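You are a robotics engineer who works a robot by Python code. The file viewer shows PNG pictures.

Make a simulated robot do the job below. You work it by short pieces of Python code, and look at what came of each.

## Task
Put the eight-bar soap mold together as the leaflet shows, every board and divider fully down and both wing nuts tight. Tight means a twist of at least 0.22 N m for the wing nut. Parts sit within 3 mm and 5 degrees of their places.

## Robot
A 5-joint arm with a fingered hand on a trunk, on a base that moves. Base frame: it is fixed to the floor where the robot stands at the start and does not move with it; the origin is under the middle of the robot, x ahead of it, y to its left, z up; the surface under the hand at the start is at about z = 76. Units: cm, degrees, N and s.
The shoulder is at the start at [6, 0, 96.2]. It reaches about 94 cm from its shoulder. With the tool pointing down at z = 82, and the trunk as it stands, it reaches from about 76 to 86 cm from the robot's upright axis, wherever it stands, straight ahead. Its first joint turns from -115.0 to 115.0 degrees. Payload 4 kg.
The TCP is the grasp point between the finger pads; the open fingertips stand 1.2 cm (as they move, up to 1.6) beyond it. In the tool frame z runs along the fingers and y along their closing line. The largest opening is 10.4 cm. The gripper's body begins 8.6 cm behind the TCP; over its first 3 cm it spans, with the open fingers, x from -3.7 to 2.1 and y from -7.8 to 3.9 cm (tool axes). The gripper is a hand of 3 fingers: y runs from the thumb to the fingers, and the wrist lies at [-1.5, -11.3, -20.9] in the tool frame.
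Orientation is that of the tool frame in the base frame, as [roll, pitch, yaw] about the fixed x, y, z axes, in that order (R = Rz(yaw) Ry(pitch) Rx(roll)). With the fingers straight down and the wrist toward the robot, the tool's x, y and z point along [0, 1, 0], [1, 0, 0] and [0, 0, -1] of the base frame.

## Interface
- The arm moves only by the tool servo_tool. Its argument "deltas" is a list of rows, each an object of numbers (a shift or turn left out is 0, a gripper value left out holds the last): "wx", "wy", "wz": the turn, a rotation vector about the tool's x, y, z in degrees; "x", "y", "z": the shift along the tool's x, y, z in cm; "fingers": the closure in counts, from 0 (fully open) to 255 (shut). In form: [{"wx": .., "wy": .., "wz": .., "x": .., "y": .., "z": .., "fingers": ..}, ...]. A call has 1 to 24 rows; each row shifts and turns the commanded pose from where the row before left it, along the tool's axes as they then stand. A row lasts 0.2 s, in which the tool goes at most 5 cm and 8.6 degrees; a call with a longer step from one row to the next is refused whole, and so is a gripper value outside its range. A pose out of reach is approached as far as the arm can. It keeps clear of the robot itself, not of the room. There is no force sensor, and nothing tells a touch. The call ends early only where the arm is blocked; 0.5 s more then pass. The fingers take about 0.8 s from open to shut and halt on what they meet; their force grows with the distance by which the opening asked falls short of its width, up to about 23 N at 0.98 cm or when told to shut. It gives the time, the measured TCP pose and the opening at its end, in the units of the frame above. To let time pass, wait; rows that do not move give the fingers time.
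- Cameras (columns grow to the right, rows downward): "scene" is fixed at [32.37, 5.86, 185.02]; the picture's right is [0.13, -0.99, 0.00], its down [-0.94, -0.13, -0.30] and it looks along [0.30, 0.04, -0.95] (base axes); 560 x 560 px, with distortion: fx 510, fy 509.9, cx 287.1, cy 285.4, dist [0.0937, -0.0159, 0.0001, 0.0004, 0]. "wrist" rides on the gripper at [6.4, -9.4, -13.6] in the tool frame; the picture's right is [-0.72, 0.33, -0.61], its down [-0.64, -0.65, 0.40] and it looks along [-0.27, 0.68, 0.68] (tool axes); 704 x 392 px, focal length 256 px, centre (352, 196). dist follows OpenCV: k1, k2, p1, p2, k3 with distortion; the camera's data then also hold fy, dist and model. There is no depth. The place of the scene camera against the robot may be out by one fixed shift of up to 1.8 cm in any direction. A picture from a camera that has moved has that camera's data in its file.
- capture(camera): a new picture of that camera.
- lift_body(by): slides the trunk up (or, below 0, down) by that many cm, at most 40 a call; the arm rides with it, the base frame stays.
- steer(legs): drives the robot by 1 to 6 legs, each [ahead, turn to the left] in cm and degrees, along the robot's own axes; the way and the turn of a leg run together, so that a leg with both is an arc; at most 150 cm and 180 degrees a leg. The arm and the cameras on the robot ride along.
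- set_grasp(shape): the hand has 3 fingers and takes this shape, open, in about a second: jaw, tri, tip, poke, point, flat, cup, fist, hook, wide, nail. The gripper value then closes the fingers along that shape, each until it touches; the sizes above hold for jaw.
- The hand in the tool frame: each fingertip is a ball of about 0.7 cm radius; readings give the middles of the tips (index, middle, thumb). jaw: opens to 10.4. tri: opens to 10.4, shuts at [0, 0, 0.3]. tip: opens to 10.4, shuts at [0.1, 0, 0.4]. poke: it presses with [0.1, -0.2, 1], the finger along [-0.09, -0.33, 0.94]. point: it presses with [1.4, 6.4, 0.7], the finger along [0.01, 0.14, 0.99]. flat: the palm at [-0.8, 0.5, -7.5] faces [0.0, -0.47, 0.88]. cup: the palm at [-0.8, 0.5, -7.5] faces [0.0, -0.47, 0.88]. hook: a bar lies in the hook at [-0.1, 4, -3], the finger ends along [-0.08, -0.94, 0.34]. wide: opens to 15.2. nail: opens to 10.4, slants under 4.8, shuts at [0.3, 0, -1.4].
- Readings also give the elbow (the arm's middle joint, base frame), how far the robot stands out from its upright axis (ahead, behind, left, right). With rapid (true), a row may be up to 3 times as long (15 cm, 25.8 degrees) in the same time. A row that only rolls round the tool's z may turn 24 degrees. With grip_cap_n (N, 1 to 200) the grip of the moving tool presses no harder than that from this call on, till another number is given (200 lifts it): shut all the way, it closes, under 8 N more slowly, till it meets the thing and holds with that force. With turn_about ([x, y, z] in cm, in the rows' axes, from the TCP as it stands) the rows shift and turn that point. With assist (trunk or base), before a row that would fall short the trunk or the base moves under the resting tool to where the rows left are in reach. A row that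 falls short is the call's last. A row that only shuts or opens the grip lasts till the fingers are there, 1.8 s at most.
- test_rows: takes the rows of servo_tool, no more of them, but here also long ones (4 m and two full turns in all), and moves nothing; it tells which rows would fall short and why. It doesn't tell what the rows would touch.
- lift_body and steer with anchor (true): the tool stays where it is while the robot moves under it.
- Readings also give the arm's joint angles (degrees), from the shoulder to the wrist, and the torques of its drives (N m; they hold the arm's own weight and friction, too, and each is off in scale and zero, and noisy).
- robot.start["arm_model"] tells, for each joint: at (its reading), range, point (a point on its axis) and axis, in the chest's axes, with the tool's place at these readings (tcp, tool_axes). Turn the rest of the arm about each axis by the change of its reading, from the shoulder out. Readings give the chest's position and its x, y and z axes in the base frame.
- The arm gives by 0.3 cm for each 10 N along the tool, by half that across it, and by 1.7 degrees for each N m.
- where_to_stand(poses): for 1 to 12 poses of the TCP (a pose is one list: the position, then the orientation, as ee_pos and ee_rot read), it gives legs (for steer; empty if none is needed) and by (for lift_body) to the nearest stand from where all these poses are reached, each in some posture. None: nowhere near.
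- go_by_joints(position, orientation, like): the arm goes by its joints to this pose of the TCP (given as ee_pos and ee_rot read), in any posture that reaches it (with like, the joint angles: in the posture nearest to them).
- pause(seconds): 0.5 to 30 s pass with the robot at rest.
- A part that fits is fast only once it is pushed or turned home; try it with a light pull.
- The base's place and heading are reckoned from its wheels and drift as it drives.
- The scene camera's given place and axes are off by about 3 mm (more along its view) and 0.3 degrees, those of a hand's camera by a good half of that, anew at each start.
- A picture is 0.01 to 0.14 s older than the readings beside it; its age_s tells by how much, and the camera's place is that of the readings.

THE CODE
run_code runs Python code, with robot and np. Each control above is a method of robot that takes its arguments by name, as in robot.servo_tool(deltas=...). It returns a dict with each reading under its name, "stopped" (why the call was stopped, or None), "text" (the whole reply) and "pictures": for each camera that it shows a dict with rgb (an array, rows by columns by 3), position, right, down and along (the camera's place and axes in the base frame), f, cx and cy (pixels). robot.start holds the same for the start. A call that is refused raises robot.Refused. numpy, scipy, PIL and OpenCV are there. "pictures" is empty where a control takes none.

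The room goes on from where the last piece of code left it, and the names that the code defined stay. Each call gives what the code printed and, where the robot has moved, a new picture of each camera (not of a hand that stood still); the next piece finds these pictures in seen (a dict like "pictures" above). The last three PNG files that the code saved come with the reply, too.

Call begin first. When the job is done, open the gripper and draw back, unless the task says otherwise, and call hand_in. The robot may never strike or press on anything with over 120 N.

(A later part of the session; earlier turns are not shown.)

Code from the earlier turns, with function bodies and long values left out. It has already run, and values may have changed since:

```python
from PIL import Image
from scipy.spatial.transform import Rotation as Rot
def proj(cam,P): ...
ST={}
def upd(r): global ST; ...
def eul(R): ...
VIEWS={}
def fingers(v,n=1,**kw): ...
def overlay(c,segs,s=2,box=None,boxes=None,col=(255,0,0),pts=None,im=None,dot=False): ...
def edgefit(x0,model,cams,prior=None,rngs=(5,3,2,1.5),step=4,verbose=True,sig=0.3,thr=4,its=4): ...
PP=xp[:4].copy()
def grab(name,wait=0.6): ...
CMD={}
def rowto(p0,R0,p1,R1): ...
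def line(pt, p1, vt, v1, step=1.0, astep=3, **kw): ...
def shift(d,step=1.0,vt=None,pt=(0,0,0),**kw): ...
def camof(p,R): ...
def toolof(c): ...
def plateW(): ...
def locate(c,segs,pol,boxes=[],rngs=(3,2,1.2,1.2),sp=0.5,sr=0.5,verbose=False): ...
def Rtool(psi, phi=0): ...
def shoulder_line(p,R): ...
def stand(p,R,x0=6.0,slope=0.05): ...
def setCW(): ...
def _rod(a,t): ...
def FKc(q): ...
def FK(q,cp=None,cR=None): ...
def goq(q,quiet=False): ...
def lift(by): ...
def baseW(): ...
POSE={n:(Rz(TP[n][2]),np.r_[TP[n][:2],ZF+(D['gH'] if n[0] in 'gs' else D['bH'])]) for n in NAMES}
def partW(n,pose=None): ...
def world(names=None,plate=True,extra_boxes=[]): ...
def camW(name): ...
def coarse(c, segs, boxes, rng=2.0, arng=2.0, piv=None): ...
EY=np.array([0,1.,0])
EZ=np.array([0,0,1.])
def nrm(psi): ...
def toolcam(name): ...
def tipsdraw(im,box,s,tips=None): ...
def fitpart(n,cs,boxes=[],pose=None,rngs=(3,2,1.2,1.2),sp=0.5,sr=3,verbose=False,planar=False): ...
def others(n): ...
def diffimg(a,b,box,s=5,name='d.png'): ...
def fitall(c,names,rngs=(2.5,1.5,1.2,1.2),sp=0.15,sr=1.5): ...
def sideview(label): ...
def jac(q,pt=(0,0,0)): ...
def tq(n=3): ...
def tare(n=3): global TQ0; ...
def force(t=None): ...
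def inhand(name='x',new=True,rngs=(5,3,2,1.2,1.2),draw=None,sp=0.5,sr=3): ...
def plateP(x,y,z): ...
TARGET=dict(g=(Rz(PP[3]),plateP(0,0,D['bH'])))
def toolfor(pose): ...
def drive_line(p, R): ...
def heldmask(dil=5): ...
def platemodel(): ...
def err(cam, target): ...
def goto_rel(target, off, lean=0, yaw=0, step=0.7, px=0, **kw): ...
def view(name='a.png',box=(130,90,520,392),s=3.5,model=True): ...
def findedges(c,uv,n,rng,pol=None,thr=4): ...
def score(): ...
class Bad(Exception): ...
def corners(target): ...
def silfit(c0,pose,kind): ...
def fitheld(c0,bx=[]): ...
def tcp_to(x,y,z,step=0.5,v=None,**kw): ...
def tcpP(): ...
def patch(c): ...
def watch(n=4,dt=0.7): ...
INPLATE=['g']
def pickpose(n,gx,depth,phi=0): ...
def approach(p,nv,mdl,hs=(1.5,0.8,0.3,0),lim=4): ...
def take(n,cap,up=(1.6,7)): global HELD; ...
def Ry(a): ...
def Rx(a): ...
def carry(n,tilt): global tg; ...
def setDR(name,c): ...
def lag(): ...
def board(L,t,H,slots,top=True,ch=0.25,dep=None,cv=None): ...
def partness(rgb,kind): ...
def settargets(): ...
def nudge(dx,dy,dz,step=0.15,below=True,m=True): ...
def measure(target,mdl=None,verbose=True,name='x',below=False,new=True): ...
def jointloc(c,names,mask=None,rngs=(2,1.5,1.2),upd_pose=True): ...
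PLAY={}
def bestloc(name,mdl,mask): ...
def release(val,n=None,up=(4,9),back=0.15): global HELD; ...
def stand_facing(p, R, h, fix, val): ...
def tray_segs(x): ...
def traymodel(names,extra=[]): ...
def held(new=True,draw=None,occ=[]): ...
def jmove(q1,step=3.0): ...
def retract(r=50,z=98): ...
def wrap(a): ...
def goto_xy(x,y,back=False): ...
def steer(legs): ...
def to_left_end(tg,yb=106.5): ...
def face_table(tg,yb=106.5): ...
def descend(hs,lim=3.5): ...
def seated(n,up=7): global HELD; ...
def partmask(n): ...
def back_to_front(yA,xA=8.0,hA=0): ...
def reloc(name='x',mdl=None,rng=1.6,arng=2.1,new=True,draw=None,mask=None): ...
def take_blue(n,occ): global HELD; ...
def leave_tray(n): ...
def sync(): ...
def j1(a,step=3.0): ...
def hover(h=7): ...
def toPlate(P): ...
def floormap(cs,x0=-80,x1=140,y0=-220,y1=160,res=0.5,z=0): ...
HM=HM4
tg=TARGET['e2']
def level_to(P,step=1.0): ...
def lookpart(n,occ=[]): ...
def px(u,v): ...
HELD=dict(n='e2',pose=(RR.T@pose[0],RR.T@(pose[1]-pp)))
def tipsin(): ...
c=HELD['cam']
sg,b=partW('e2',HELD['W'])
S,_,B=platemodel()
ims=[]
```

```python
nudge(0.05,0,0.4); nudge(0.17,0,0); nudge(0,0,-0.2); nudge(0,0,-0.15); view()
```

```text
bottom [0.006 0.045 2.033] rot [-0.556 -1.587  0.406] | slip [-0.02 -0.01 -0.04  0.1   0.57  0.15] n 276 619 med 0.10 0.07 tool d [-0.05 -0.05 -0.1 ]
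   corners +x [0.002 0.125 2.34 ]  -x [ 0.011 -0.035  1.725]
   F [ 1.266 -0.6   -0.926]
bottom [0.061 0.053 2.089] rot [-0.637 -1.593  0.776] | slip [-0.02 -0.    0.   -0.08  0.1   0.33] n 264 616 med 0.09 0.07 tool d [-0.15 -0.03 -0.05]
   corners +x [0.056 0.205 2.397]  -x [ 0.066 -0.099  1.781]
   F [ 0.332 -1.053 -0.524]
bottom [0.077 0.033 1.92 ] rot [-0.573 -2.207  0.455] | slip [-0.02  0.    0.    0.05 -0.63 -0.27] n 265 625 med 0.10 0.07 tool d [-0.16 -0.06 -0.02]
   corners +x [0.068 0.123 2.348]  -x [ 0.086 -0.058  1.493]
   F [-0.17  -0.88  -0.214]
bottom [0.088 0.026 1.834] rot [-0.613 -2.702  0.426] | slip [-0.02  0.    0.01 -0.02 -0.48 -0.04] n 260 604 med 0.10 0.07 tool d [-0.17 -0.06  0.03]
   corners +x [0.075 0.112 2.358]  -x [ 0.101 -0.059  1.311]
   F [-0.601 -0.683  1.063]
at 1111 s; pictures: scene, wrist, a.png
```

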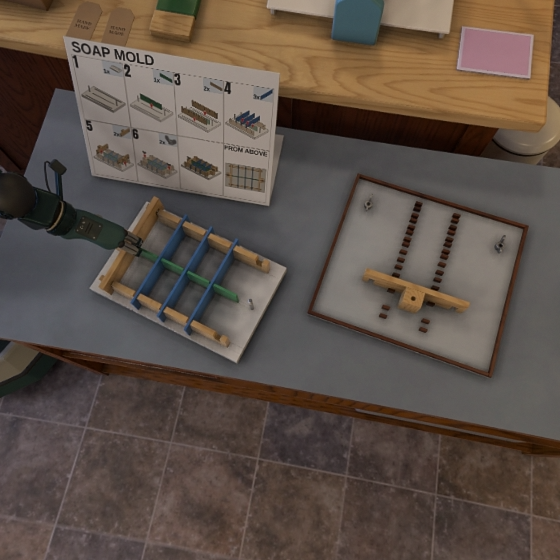

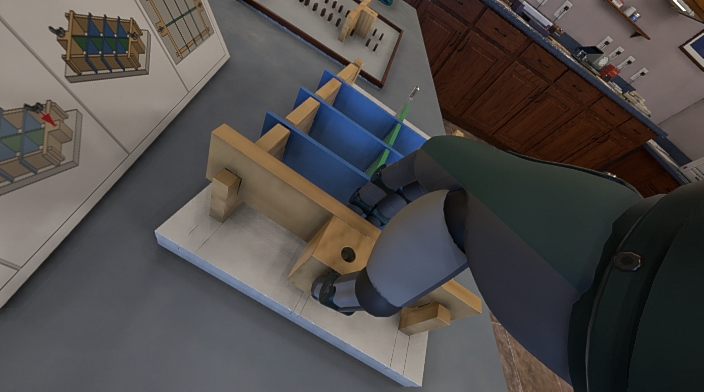

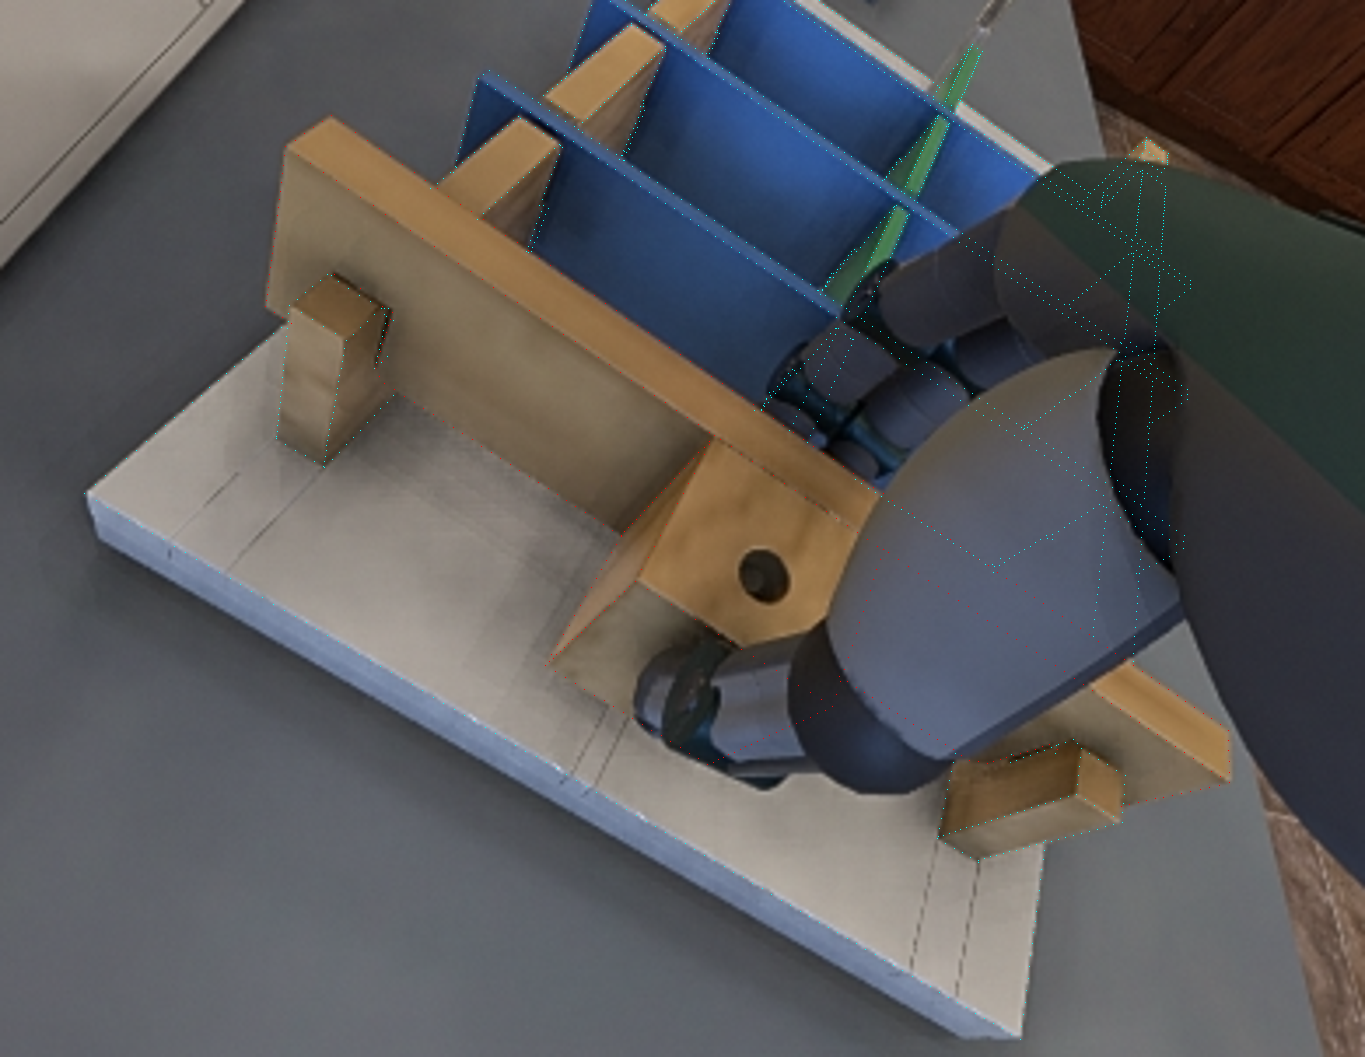

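```python
nudge(-0.07,0,0.25); last=HELD['W']
fingers(135,3,grip_cap_n=200); print(ST['w']); fingers(118,2); print(ST['w'])
shift([0,0,3],vt=EY,step=0.6); shift([0,0,4],vt=EY,step=1); HELD={}
def checkpart(n,p0=None,draw='a.png',rngs=(3,2,1.2,1.2),box=(120,60,520,392)):
    names=[k for k in INPLATE if k!=n]; mdl=world(names)
    c=reloc(mdl=mdl,rng=0.4,arng=0.0,mask=HM|partmask(n)); c=jointloc(c,names,HM|partmask(n)); best=None
    for ps in ([p0] if p0 is not None else [])+[(TARGET[n][0],TARGET[n][1]+[0,0,h]) for h in (0,0.6,1.2)]:
        pose,x=fitpart(n,[dict(c,kind=n[0],mask=HM)],mdl[2],pose=ps,rngs=rngs,sp=0.4,sr=1.5); sc=score()
        if best is None or sc>best[0]: best=(sc,pose,len(edgefit.rs[0]),np.median(np.abs(edgefit.rs[0])))
    pose=best[1]; R0,t0=TARGET[n]; print(n,'off',(R0.T@(pose[1]-t0)).round(2),'rot',np.degrees(Rot.from_matrix(R0.T@pose[0]).as_rotvec()).round(2),best[2],round(best[3],2),'ends',[round((pose[1]+pose[0]@[s*11.1,0,0])[2]-t0[2],2) for s in (1,-1)])
    s,b=partW(n,pose); im=overlay(c,s,3.5,box=box,boxes=b+mdl[2],dot=True); overlay(c,mdl[0],3.5,box=box,boxes=b+mdl[2],dot=True,col=(0,255,255),im=im); im.save(draw); return pose,c
pose,c=checkpart('e2',last)
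```

```text
bottom [0.07  0.055 1.939] rot [-0.476 -2.338  0.611] | slip [ 0.02 -0.01 -0.02  0.11  0.34  0.16] n 270 623 med 0.11 0.07 tool d [-0.11 -0.04 -0.09]
   corners +x [0.06  0.176 2.391]  -x [ 0.08  -0.065  1.486]
   F [ 0.151 -0.881 -0.693]
4.91
5.46
reloc coarse [-0.   -0.15  0.  ] dp [-0.085 -0.019 -0.046] drot [ 0.168 -0.154  0.124] n 570 med 0.093 base [ 63.639 112.71 ] 3.69 DRz -0.00
e2 off [-0.15  0.08  1.83] rot [-0.21 -2.65  0.32] 214 0.11 ends [np.float64(2.34), np.float64(1.32)]
at 1118 s; pictures: scene, wrist, a.png
```

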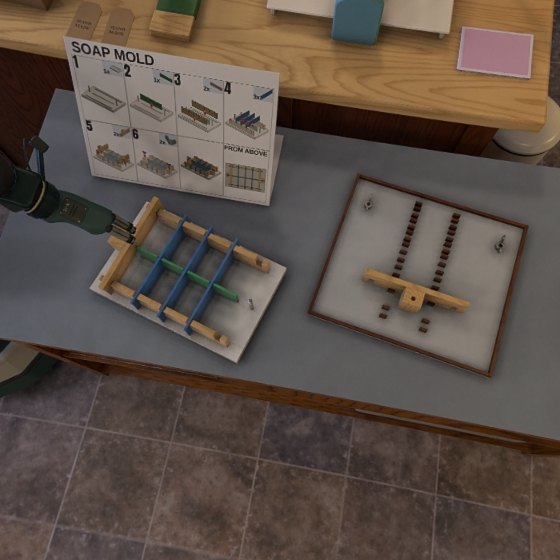

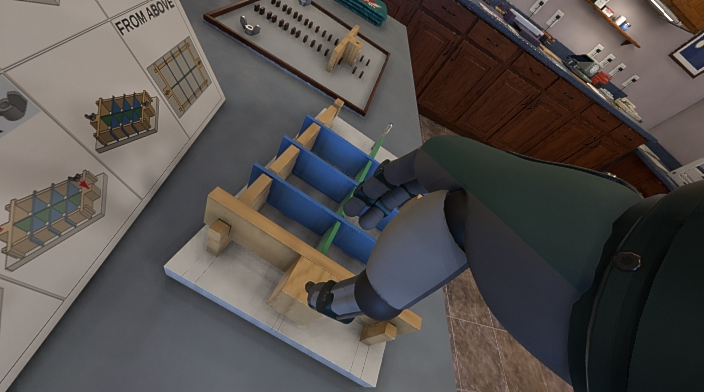

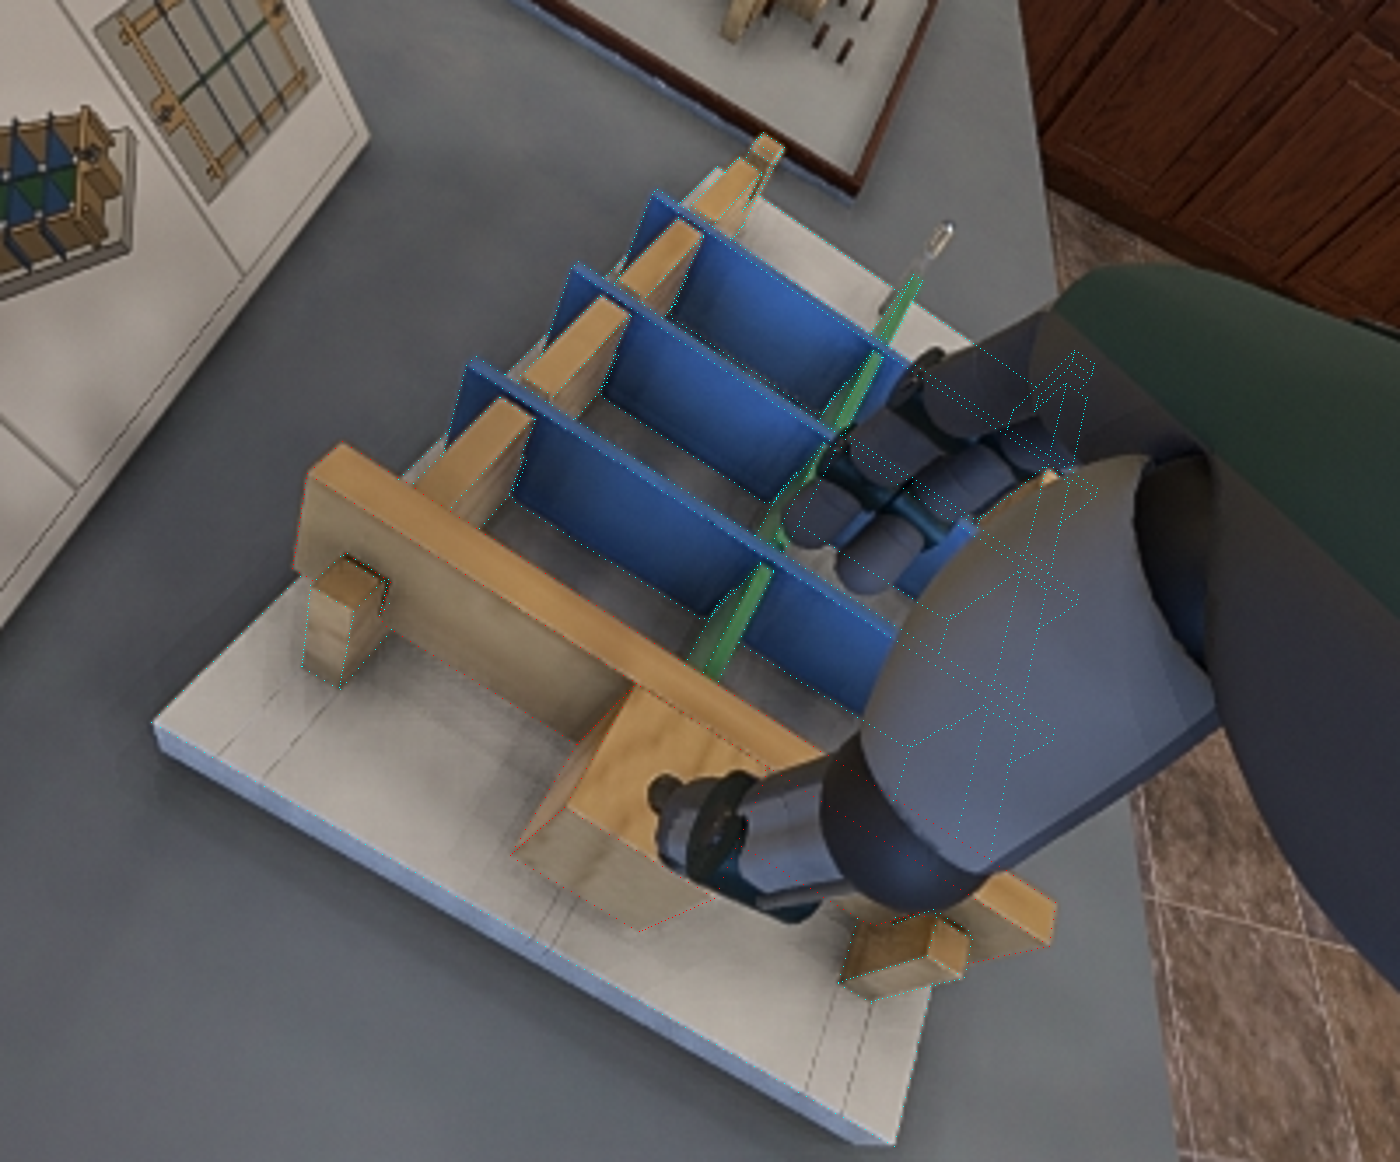

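```python
POSE['e2']=pose; shift([0,0,2],vt=EY); upd(robot.set_grasp(shape='poke')); print(ST['tips'],ST['w'])
PK=np.array(ST['tips'][0]); DZ=np.array([0,0,1.])
def top_of(n,x,y=0): R,t=POSE[n]; return t+R@[x,y,0]
P=top_of('e2',7.5); line(PK,P+[0,0,0.7+3],DZ,-EZ,step=1.0); print(CMD['q'])
c=reloc(mdl=platemodel(),rng=0.4,arng=0,mask=HM|partmask('e2')); p,R=FK(CMD['q']); print(tg[0].T@(p+R@PK-P))
S,_,B=world(INPLATE+['e2']); overlay(c,S,3,box=(150,80,600,392),boxes=B,dot=True,pts=proj(c,np.array([p+R@PK,P]))).save('a.png')
```

```text
[[ 0.06  1.22  0.63]
 [-0.87 -0.37 -4.19]
 [ 3.49  3.95 -3.02]] 0.0
[90.212 47.238  0.    74.49   0.    21.27   0.004]
reloc coarse [ 0.05 -0.2  -0.2 ] dp [-0.069  0.083  0.004] drot [ 0.405 -0.187 -0.246] n 376 med 0.108 base [ 63.872 112.844] 3.44 DRz -0.02
[-0.097  0.054  3.704]
at 1123 s; pictures: scene, wrist, a.png
```

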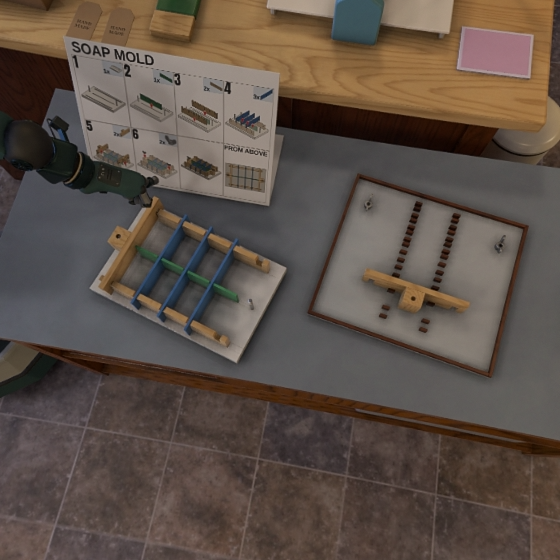

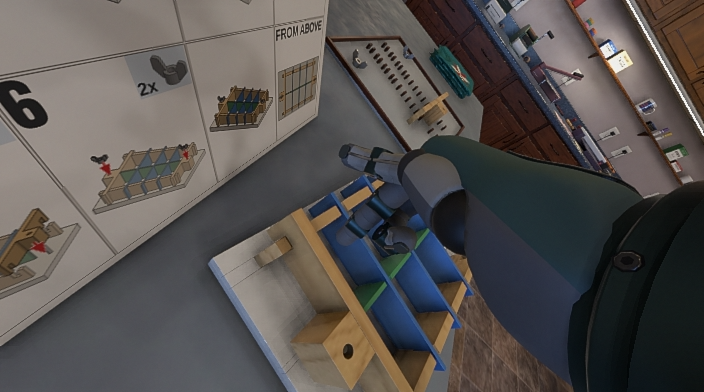

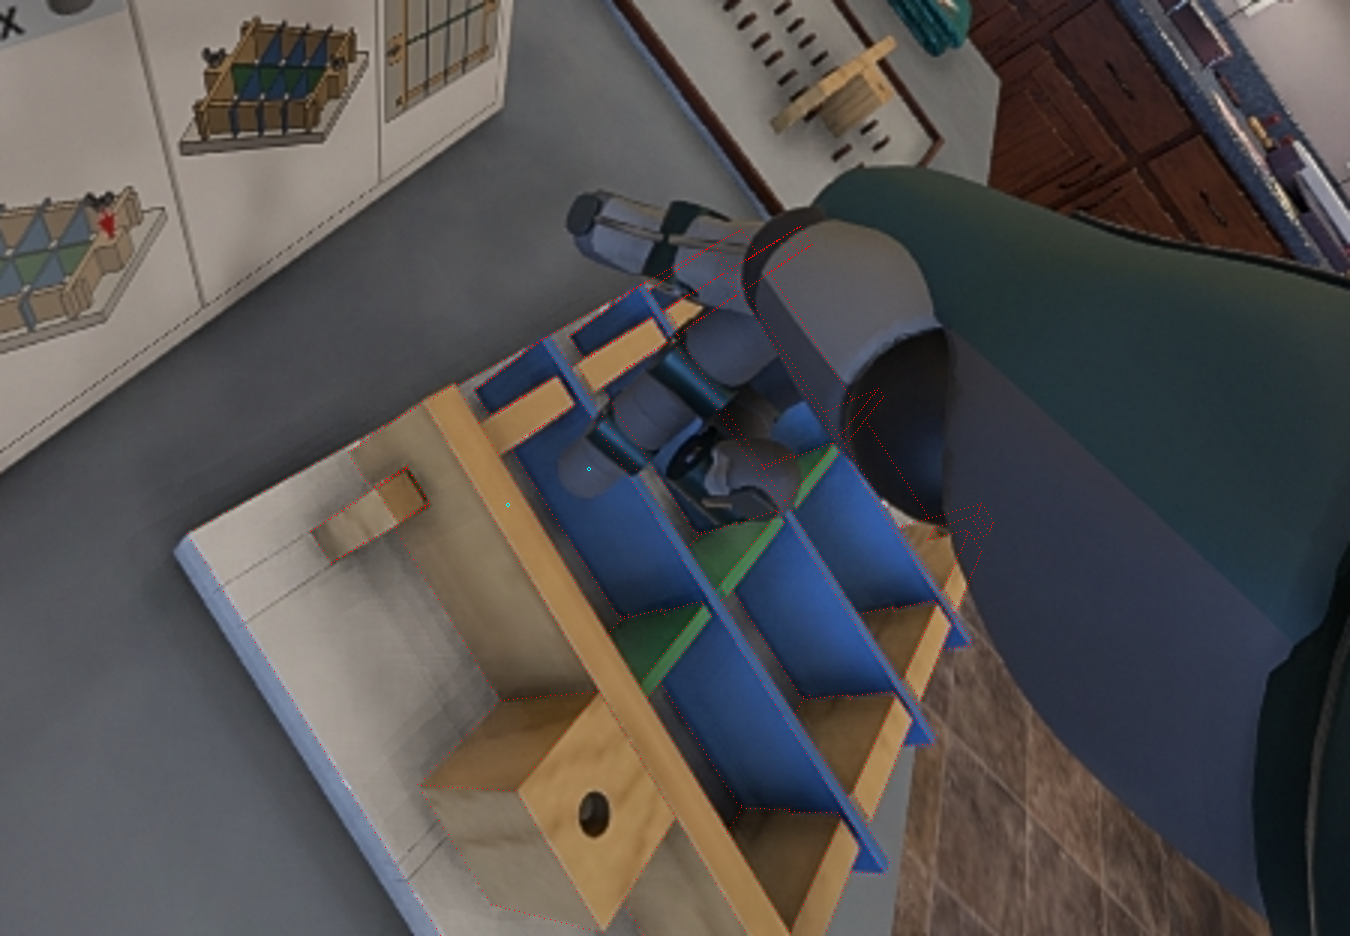

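```python
fingers(255,3); print(ST['tips']); PK=np.array(ST['tips'][0])
def press(n,x,zmax=0.6,lim=8,y=0,step=0.2,start=0.6):
    P=top_of(n,x,y); line(PK,P+[0,0,0.7+start+0.6],DZ,-EZ,step=0.8); line(PK,P+[0,0,0.7+start],DZ,-EZ,step=0.3); tare(2)
    z=start
    while z>-zmax:
        z-=step; line(PK,P+[0,0,0.7+z],DZ,-EZ,step=0.3); F=force(tq(1)); print(round(z,2),tg[0].T@F,ST['tips'][0])
        if np.linalg.norm(F)>lim: break
press('e2',7.5,zmax=0.9,lim=8)
grab('x'); Image.fromarray(VIEWS['x']['rgb'][100:392,170:500]).resize((1320,1168),Image.BICUBIC).save('a.png')
```

```text
[[ 0.02  1.08  0.64]
 [-0.89 -0.34 -4.72]
 [ 3.61  3.86 -2.94]]
0.4 [ 0.052 -0.042 -0.059] [0.02 1.08 0.64]
0.2 [0.043 0.104 0.131] [0.02 1.08 0.64]
-0.0 [0.096 0.062 0.111] [0.11 0.42 0.44]
-0.2 [ 0.117 -0.023 -0.096] [0.09 0.89 0.48]
-0.4 [ 0.124 -0.112 -0.043] [0.09 0.98 0.54]
-0.6 [ 0.035 -0.064  0.026] [0.09 0.98 0.54]
-0.8 [ 0.034 -0.01   0.071] [0.09 0.98 0.54]
-1.0 [ 0.092 -0.019 -0.032] [0.09 0.98 0.54]
at 1137 s; pictures: scene, wrist, a.png
```

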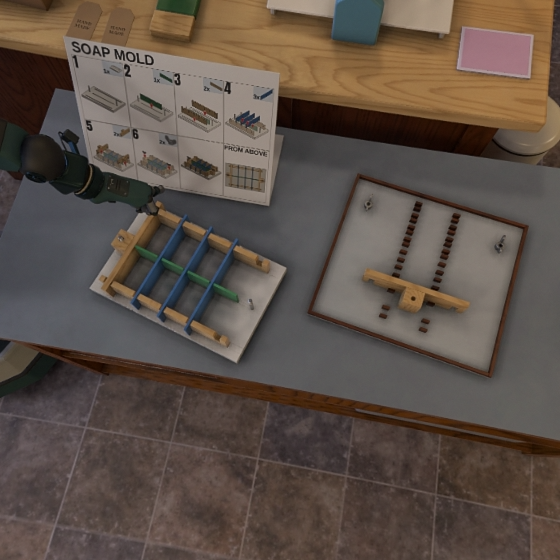

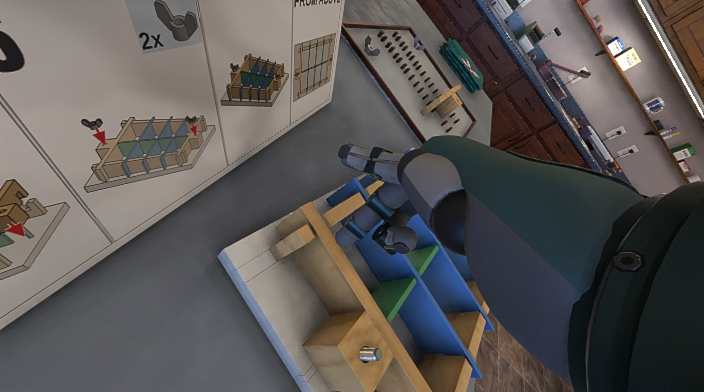

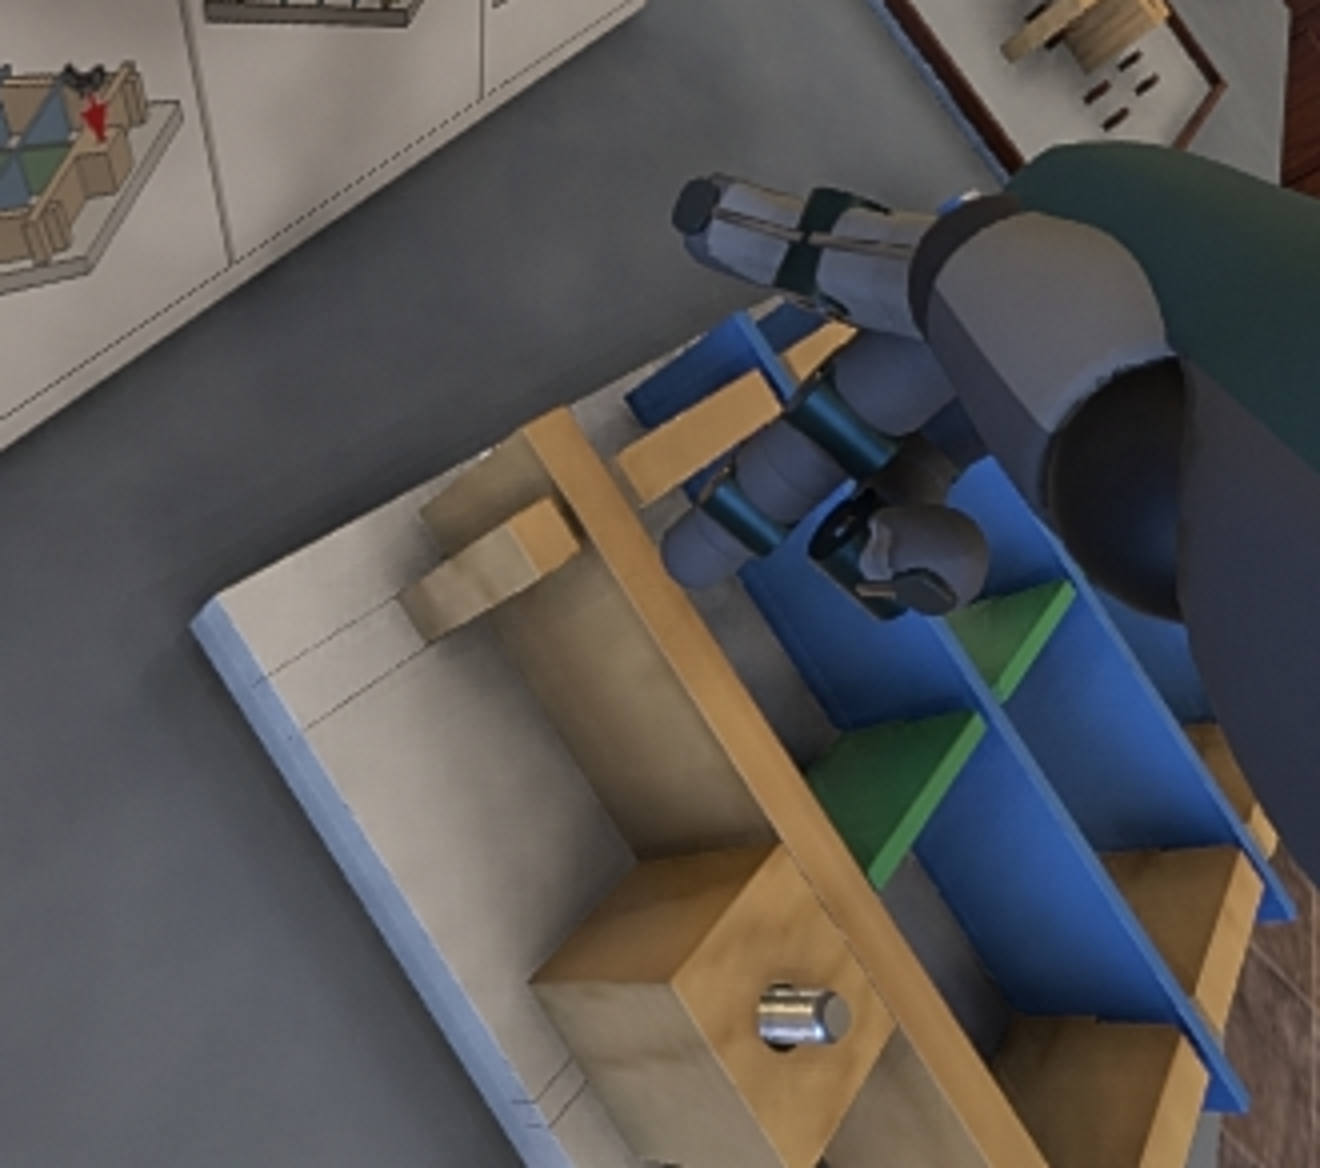

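```python
shift([0,0,6],vt=DZ,step=1); upd(robot.set_grasp(shape='jaw')); fingers(150,2)
line([0,0,0],plateP(16,3,13),EY,nrm(PP[3]+180),step=1.2)
pose,c=checkpart('e2'); POSE['e2']=TARGET['e2']; INPLATE.append('e2'); VIEWS['e2done']=dict(VIEWS['x'],loc=c)
```

```text
reloc coarse [-0.1 -0.2 -0.4] dp [ 0.081 -0.173  0.041] drot [ 0.175 -0.105  0.297] n 651 med 0.128 base [ 63.614 112.654] 3.74 DRz 0.10
e2 off [ 0.01 -0.01 -0.07] rot [-0.28 -0.3   0.1 ] 192 0.08 ends [np.float64(-0.01), np.float64(-0.13)]
at 1145 s; pictures: scene, wrist, a.png
```

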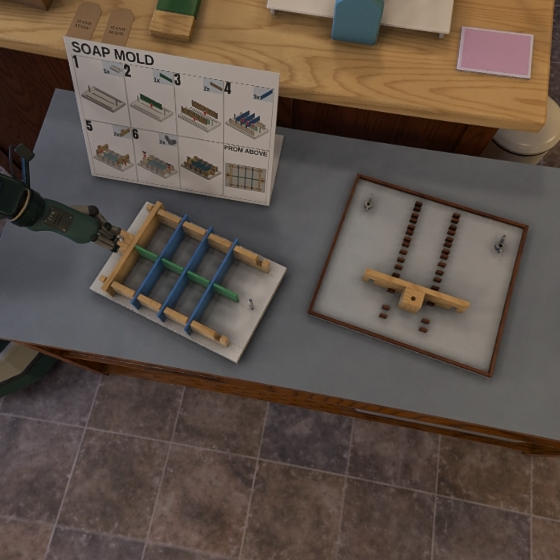

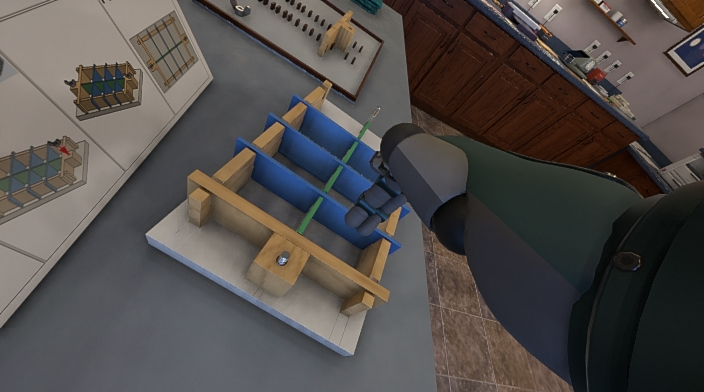

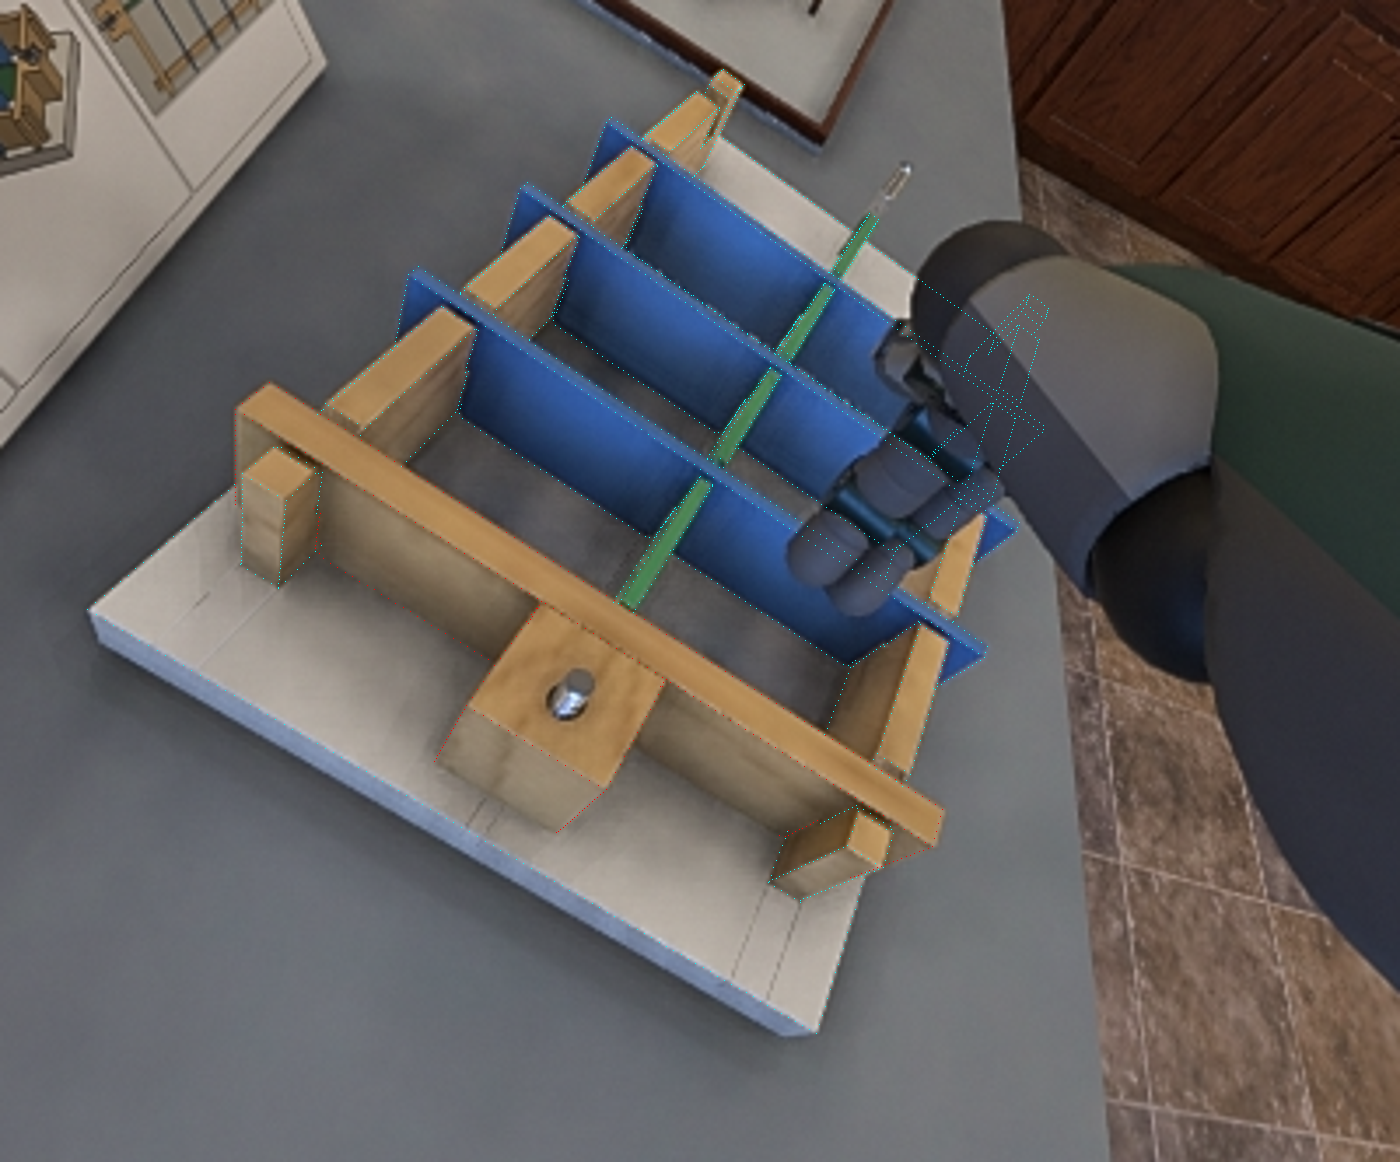

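```python
print(ST['tips']); retract(); fingers(0,3); print(ST['tips'],ST['w'])
if ST['tips'][2][1]>-4:
    upd(robot.set_grasp(shape='jaw')); fingers(0,5); print(ST['tips'],ST['w'])
```

```text
[[ 0.1   2.78  0.31]
 [-1.1   2.97  0.41]
 [ 1.79  4.51 -3.9 ]]
[[-0.16  5.99  0.09]
 [-1.29  5.93  0.41]
 [ 1.31  4.36 -4.21]] 4.57
[[-0.16  5.99  0.09]
 [-1.29  5.93  0.41]
 [ 1.32  4.49 -4.29]] 4.57
at 1158 s; pictures: scene, wrist
```

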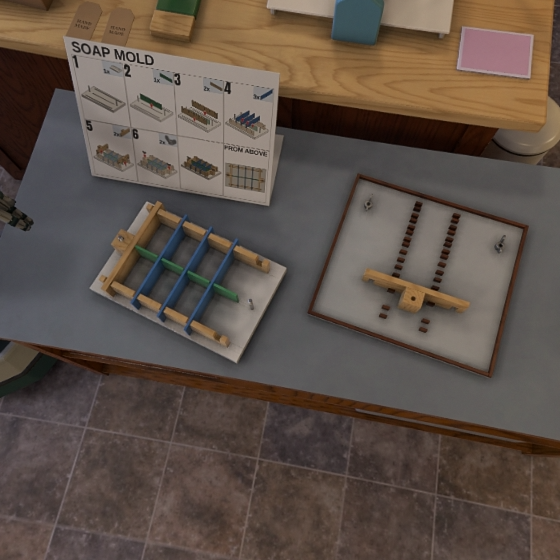

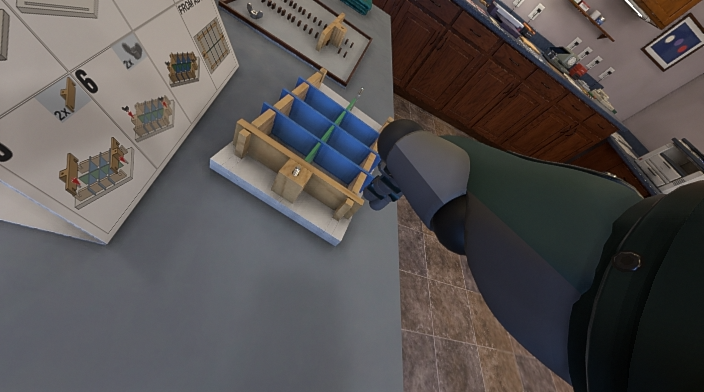

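```python
for sh in ('flat','wide','jaw'):
    upd(robot.set_grasp(shape=sh)); upd(robot.pause(seconds=0.8)); print(sh,ST['tips'].tolist(),ST['w'])
```

```text
flat [[1.03, 9.36, -2.36], [-1.1, 10.51, -1.91], [4.1, 5.61, -4.65]] 9.59
wide [[0.65, 8.26, -1.57], [-1.14, 8.34, -1.33], [-0.06, -8.32, -1.51]] 15.2
jaw [[0.61, 5.83, 0.36], [-1.06, 5.95, 0.41], [0.02, -6.04, 0.14]] 10.15
at 1166 s; pictures: scene, wrist
```

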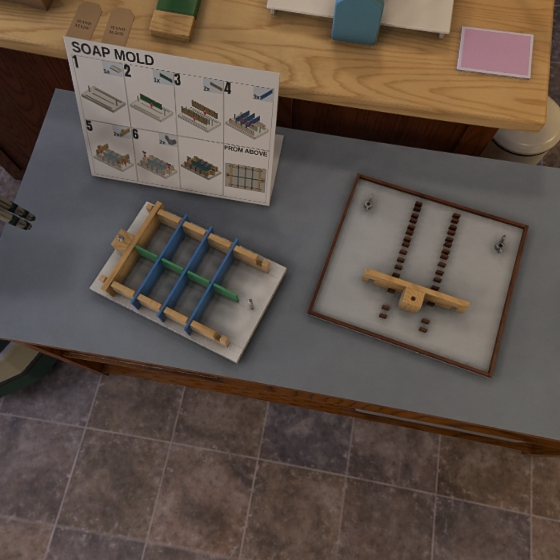

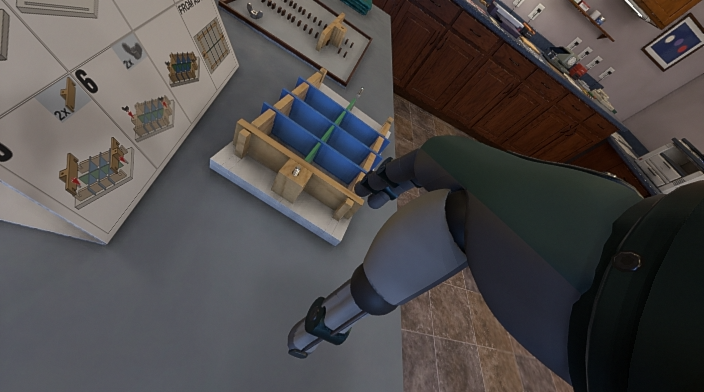

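```python
fingers(105,2); tg=TARGET['e1']; R1,t1=POSE['e1']; psi=eul(R1)[2]-90; nvk=nrm(psi)
for phi in (-14,-16,-18,-20,-22,-24):
    p=t1+R1@[0,1.7,-1.0]; R=Rtool(psi,phi); Rh,th=R.T@R1,R.T@(t1-p); Rt=tg[0]@Rh.T; pt=tg[1]-Rt@th
    print(phi,'pick',[(b.round(1),round(r,1)) for b,r in [stand_facing(p,R,0,0,x) for x in (5,9)]],'place',[(b.round(1),round(r,1)) for b,r in [stand_facing(pt,Rt,0,0,x) for x in (5,9)]],'place h87',[(b.round(1),round(r,1)) for b,r in [stand_facing(pt,Rt,87.3,0,x) for x in (4,)]])
```

```text
-14 pick [(array([ 5. , 15.1]), np.float64(56.1)), (array([ 9. , 12.7]), np.float64(51.5))] place [(array([  5. , -47.2]), np.float64(73.7)), (array([  9. , -41.9]), np.float64(67.0))] place h87 [(array([  4. , -62.1]), np.float64(84.9))]
-16 pick [(array([ 5. , 18.3]), np.float64(57.6)), (array([ 9. , 15.8]), np.float64(52.9))] place [(array([  5. , -41.7]), np.float64(69.2)), (array([  9. , -36.8]), np.float64(62.9))] place h87 [(array([  4., -56.]), np.float64(79.9))]
-18 pick [(array([ 5. , 21.6]), np.float64(59.2)), (array([ 9. , 18.8]), np.float64(54.3))] place [(array([  5., -37.]), np.float64(65.4)), (array([  9. , -32.4]), np.float64(59.3))] place h87 [(array([  4. , -50.6]), np.float64(75.6))]
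-20 pick [(array([ 5. , 24.9]), np.float64(60.9)), (array([ 9. , 21.9]), np.float64(55.9))] place [(array([  5. , -32.8]), np.float64(62.1)), (array([  9. , -28.6]), np.float64(56.3))] place h87 [(array([  4. , -45.8]), np.float64(71.8))]
-22 pick [(array([ 5. , 28.2]), np.float64(62.7)), (array([ 9., 25.]), np.float64(57.6))] place [(array([  5., -29.]), np.float64(59.2)), (array([  9. , -25.1]), np.float64(53.6))] place h87 [(array([  4. , -41.6]), np.float64(68.6))]
-24 pick [(array([ 5. , 31.6]), np.float64(64.7)), (array([ 9. , 28.2]), np.float64(59.4))] place [(array([  5. , -25.7]), np.float64(56.7)), (array([  9. , -22.1]), np.float64(51.3))] place h87 [(array([  4. , -37.9]), np.float64(65.8))]
at 1167 s; pictures: scene, wrist
```

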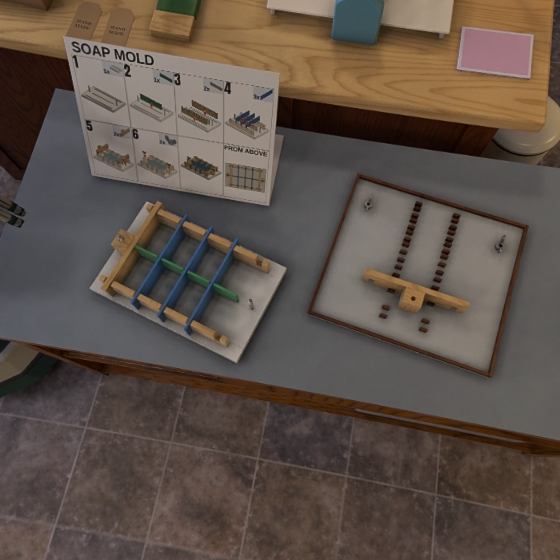

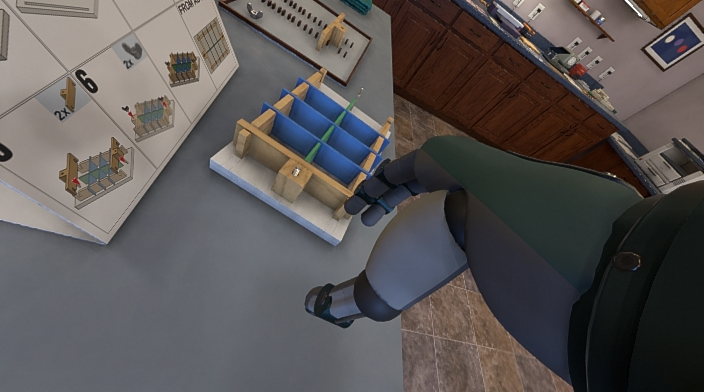

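```python
pk=t1+R1@[0.2,1.7,-0.95]; Rk=Rtool(psi,-16); bA,r=stand_facing(pk,Rk,0,0,6); print(bA,r)
b,h=baseW(); steer([[(10.5-b[0])/np.cos(np.radians(h)),0]]); j1(90,4.2); steer([[0,87.3-h]]); b,h=baseW(); steer([[(22-b[1])/np.sin(np.radians(h)),0]])
reloc(mdl=platemodel(),rng=3,arng=2.8,mask=HM,draw='a.png'); b,h=baseW(); print('front edge clearance',43.9+0.047*b[1]-b[0],h)
steer([[(bA[1]-b[1])/np.sin(np.radians(h)),0]]); j1(60,4.2); steer([[0,-h]]); j1(35,4.2)
c=reloc(mdl=traymodel(['e1']),rng=1.6,arng=1.4,mask=HM,draw='b.png'); print(drive_line(pk,Rk))
```

```text
[ 6.    17.888] 56.4531149453128
base [ 10.5   109.182] 3.74 odo says [  9.7   109.053] t 1170.2
base [ 10.5   109.182] 87.3 odo says [ 10.55  109.179] t 1175.5
base [ 6.389 22.   ] 87.3 odo says [ 6.863 21.629] t 1180.0
reloc coarse [1.65 1.15 0.7 ] dp [-1.766 -0.774 -0.124] drot [-0.082  0.18  -0.546] n 1350 med 0.225 base [ 4.566 21.706] 86.75 DRz -0.11
front edge clearance 40.35425501351399 86.75366945261878
base [ 4.349 17.888] 86.75 odo says [ 4.367 17.902] t 1181.8
base [ 4.349 17.888] 0.0 odo says [ 4.339 17.889] t 1189.2
reloc coarse [-0.45  0.05 -0.2 ] dp [ 0.309 -0.089  0.019] drot [ 0.11  -0.04   0.194] n 592 med 0.119 base [ 4.569 17.636] 0.19 DRz -0.00
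(np.float64(1.7876216472220798), np.float64(56.03100575991505))
at 1193 s; pictures: scene, wrist, a.png, b.png
```

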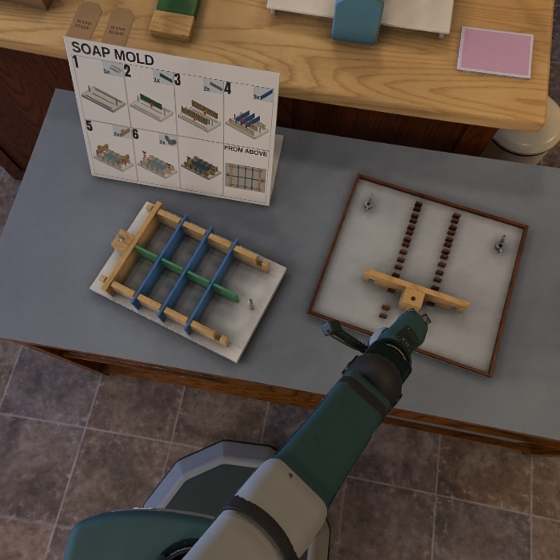

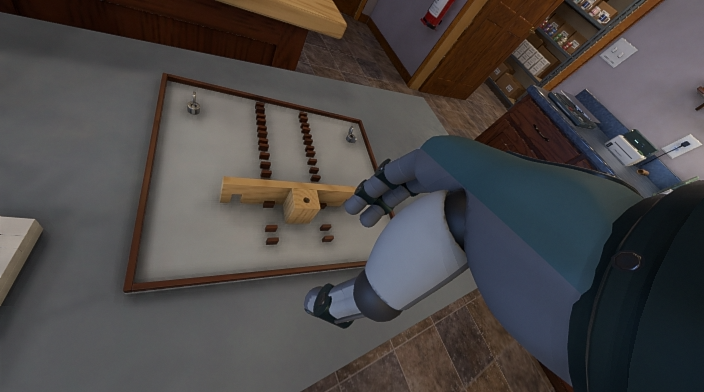

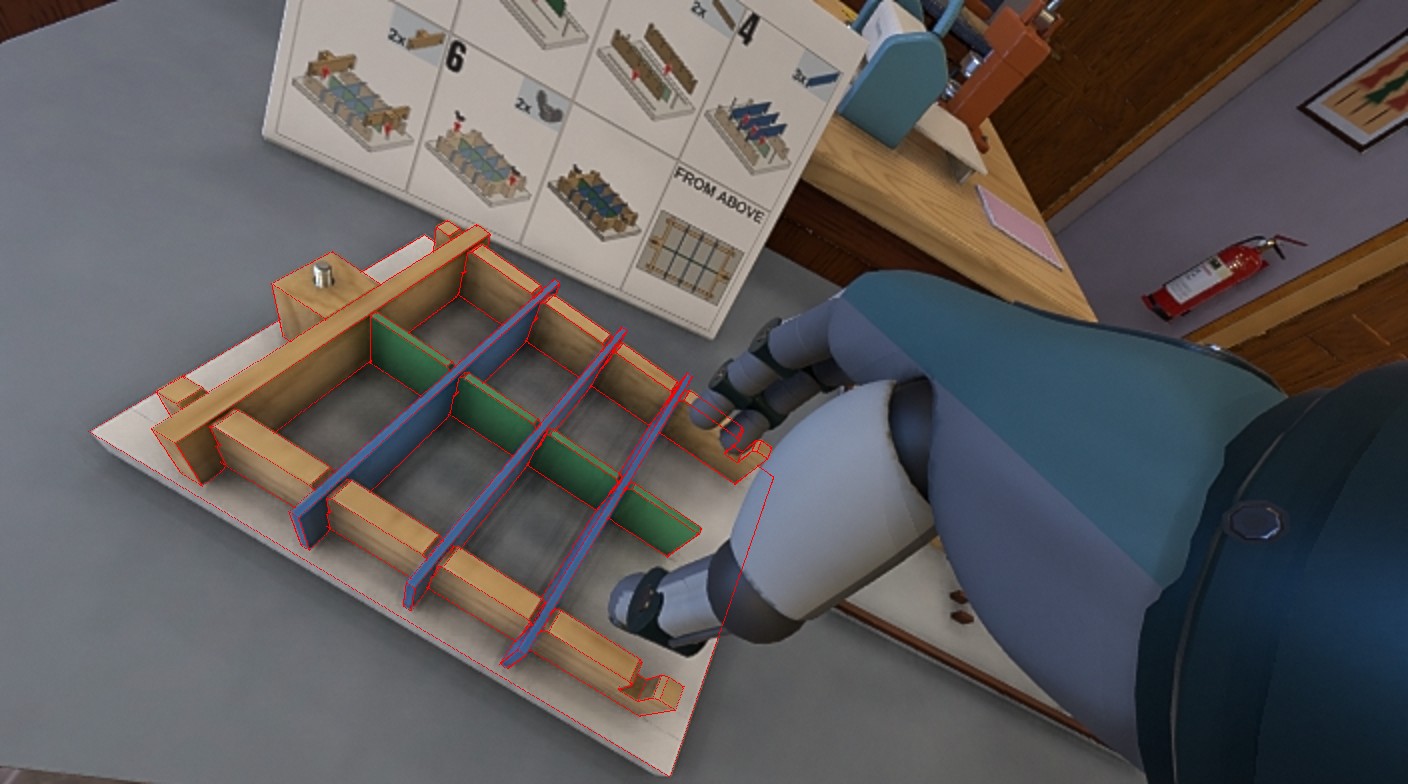

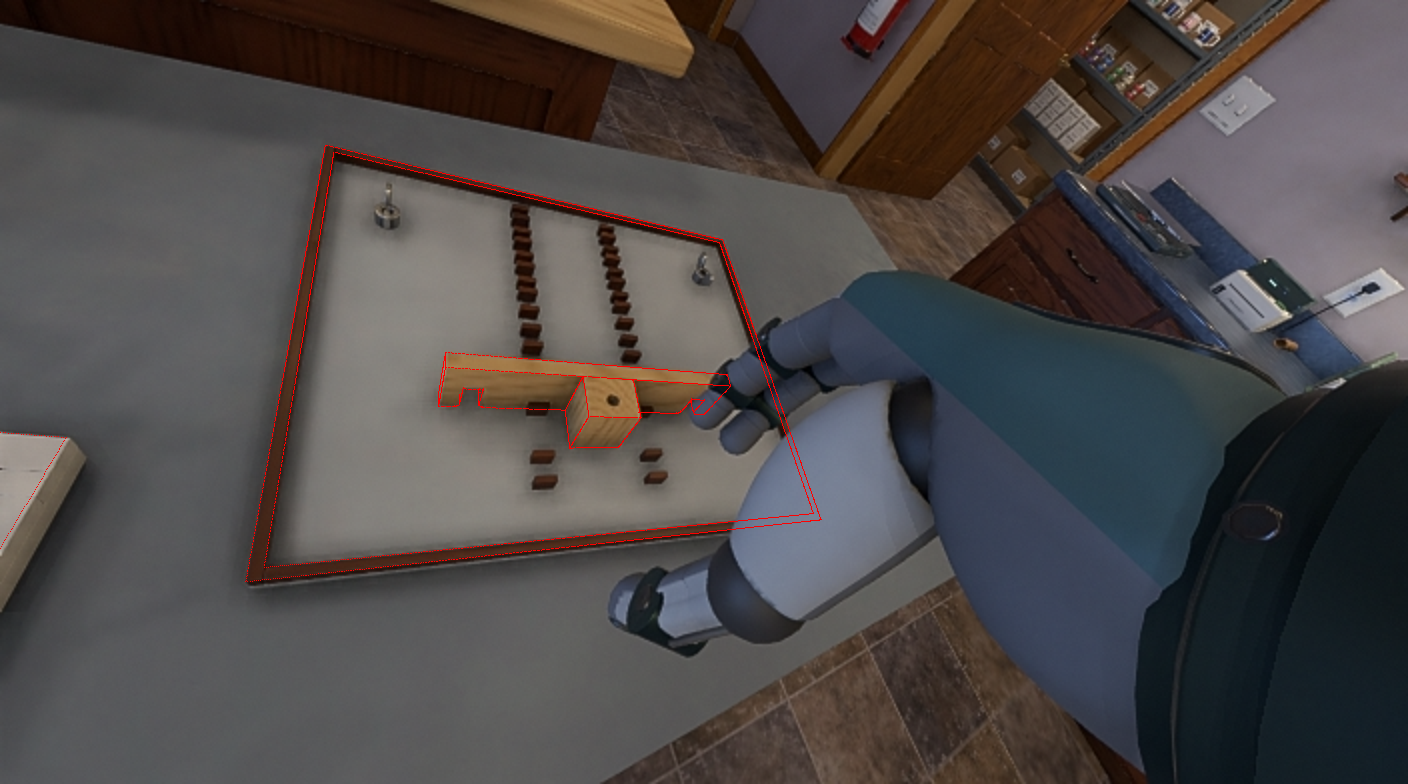

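```python
steer([[drive_line(pk,Rk)[0],0]]); line([0,0,0],pk+[0,0,8],EY,nvk,step=1.3); c=reloc(mdl=traymodel(['e1']),rng=0.4,arng=0.7,mask=HM); print(CMD['q'])
line([0,0,0],pk+[0,0,3.5],EY,nvk,step=1); pose=lookpart('e1')
```

```text
base [ 6.357 17.642] 0.19 odo says [ 6.297 17.499] t 1193.7
reloc coarse [-0.3 -0.1  0. ] dp [-0.054  0.076  0.143] drot [ 0.053 -0.11  -0.243] n 691 med 0.217 base [ 6.449 17.972] -0.05 DRz 0.04
[ 32.503  36.802   0.     96.885   0.      6.464 -25.469]
part moved [-0.01 -0.03  0.06 -0.61  0.41  0.06] 317 med 0.20 TCP [0.19 1.71 2.51] tips [array([ 0.68, -2.1 ,  1.91]), array([-1.04, -2.07,  2.39]), array([0.07, 5.62, 2.22])] tool z,y [-0.272  0.01  -0.962] [-0.001 -1.    -0.011]
at 1199 s; pictures: scene, wrist, a.png
```

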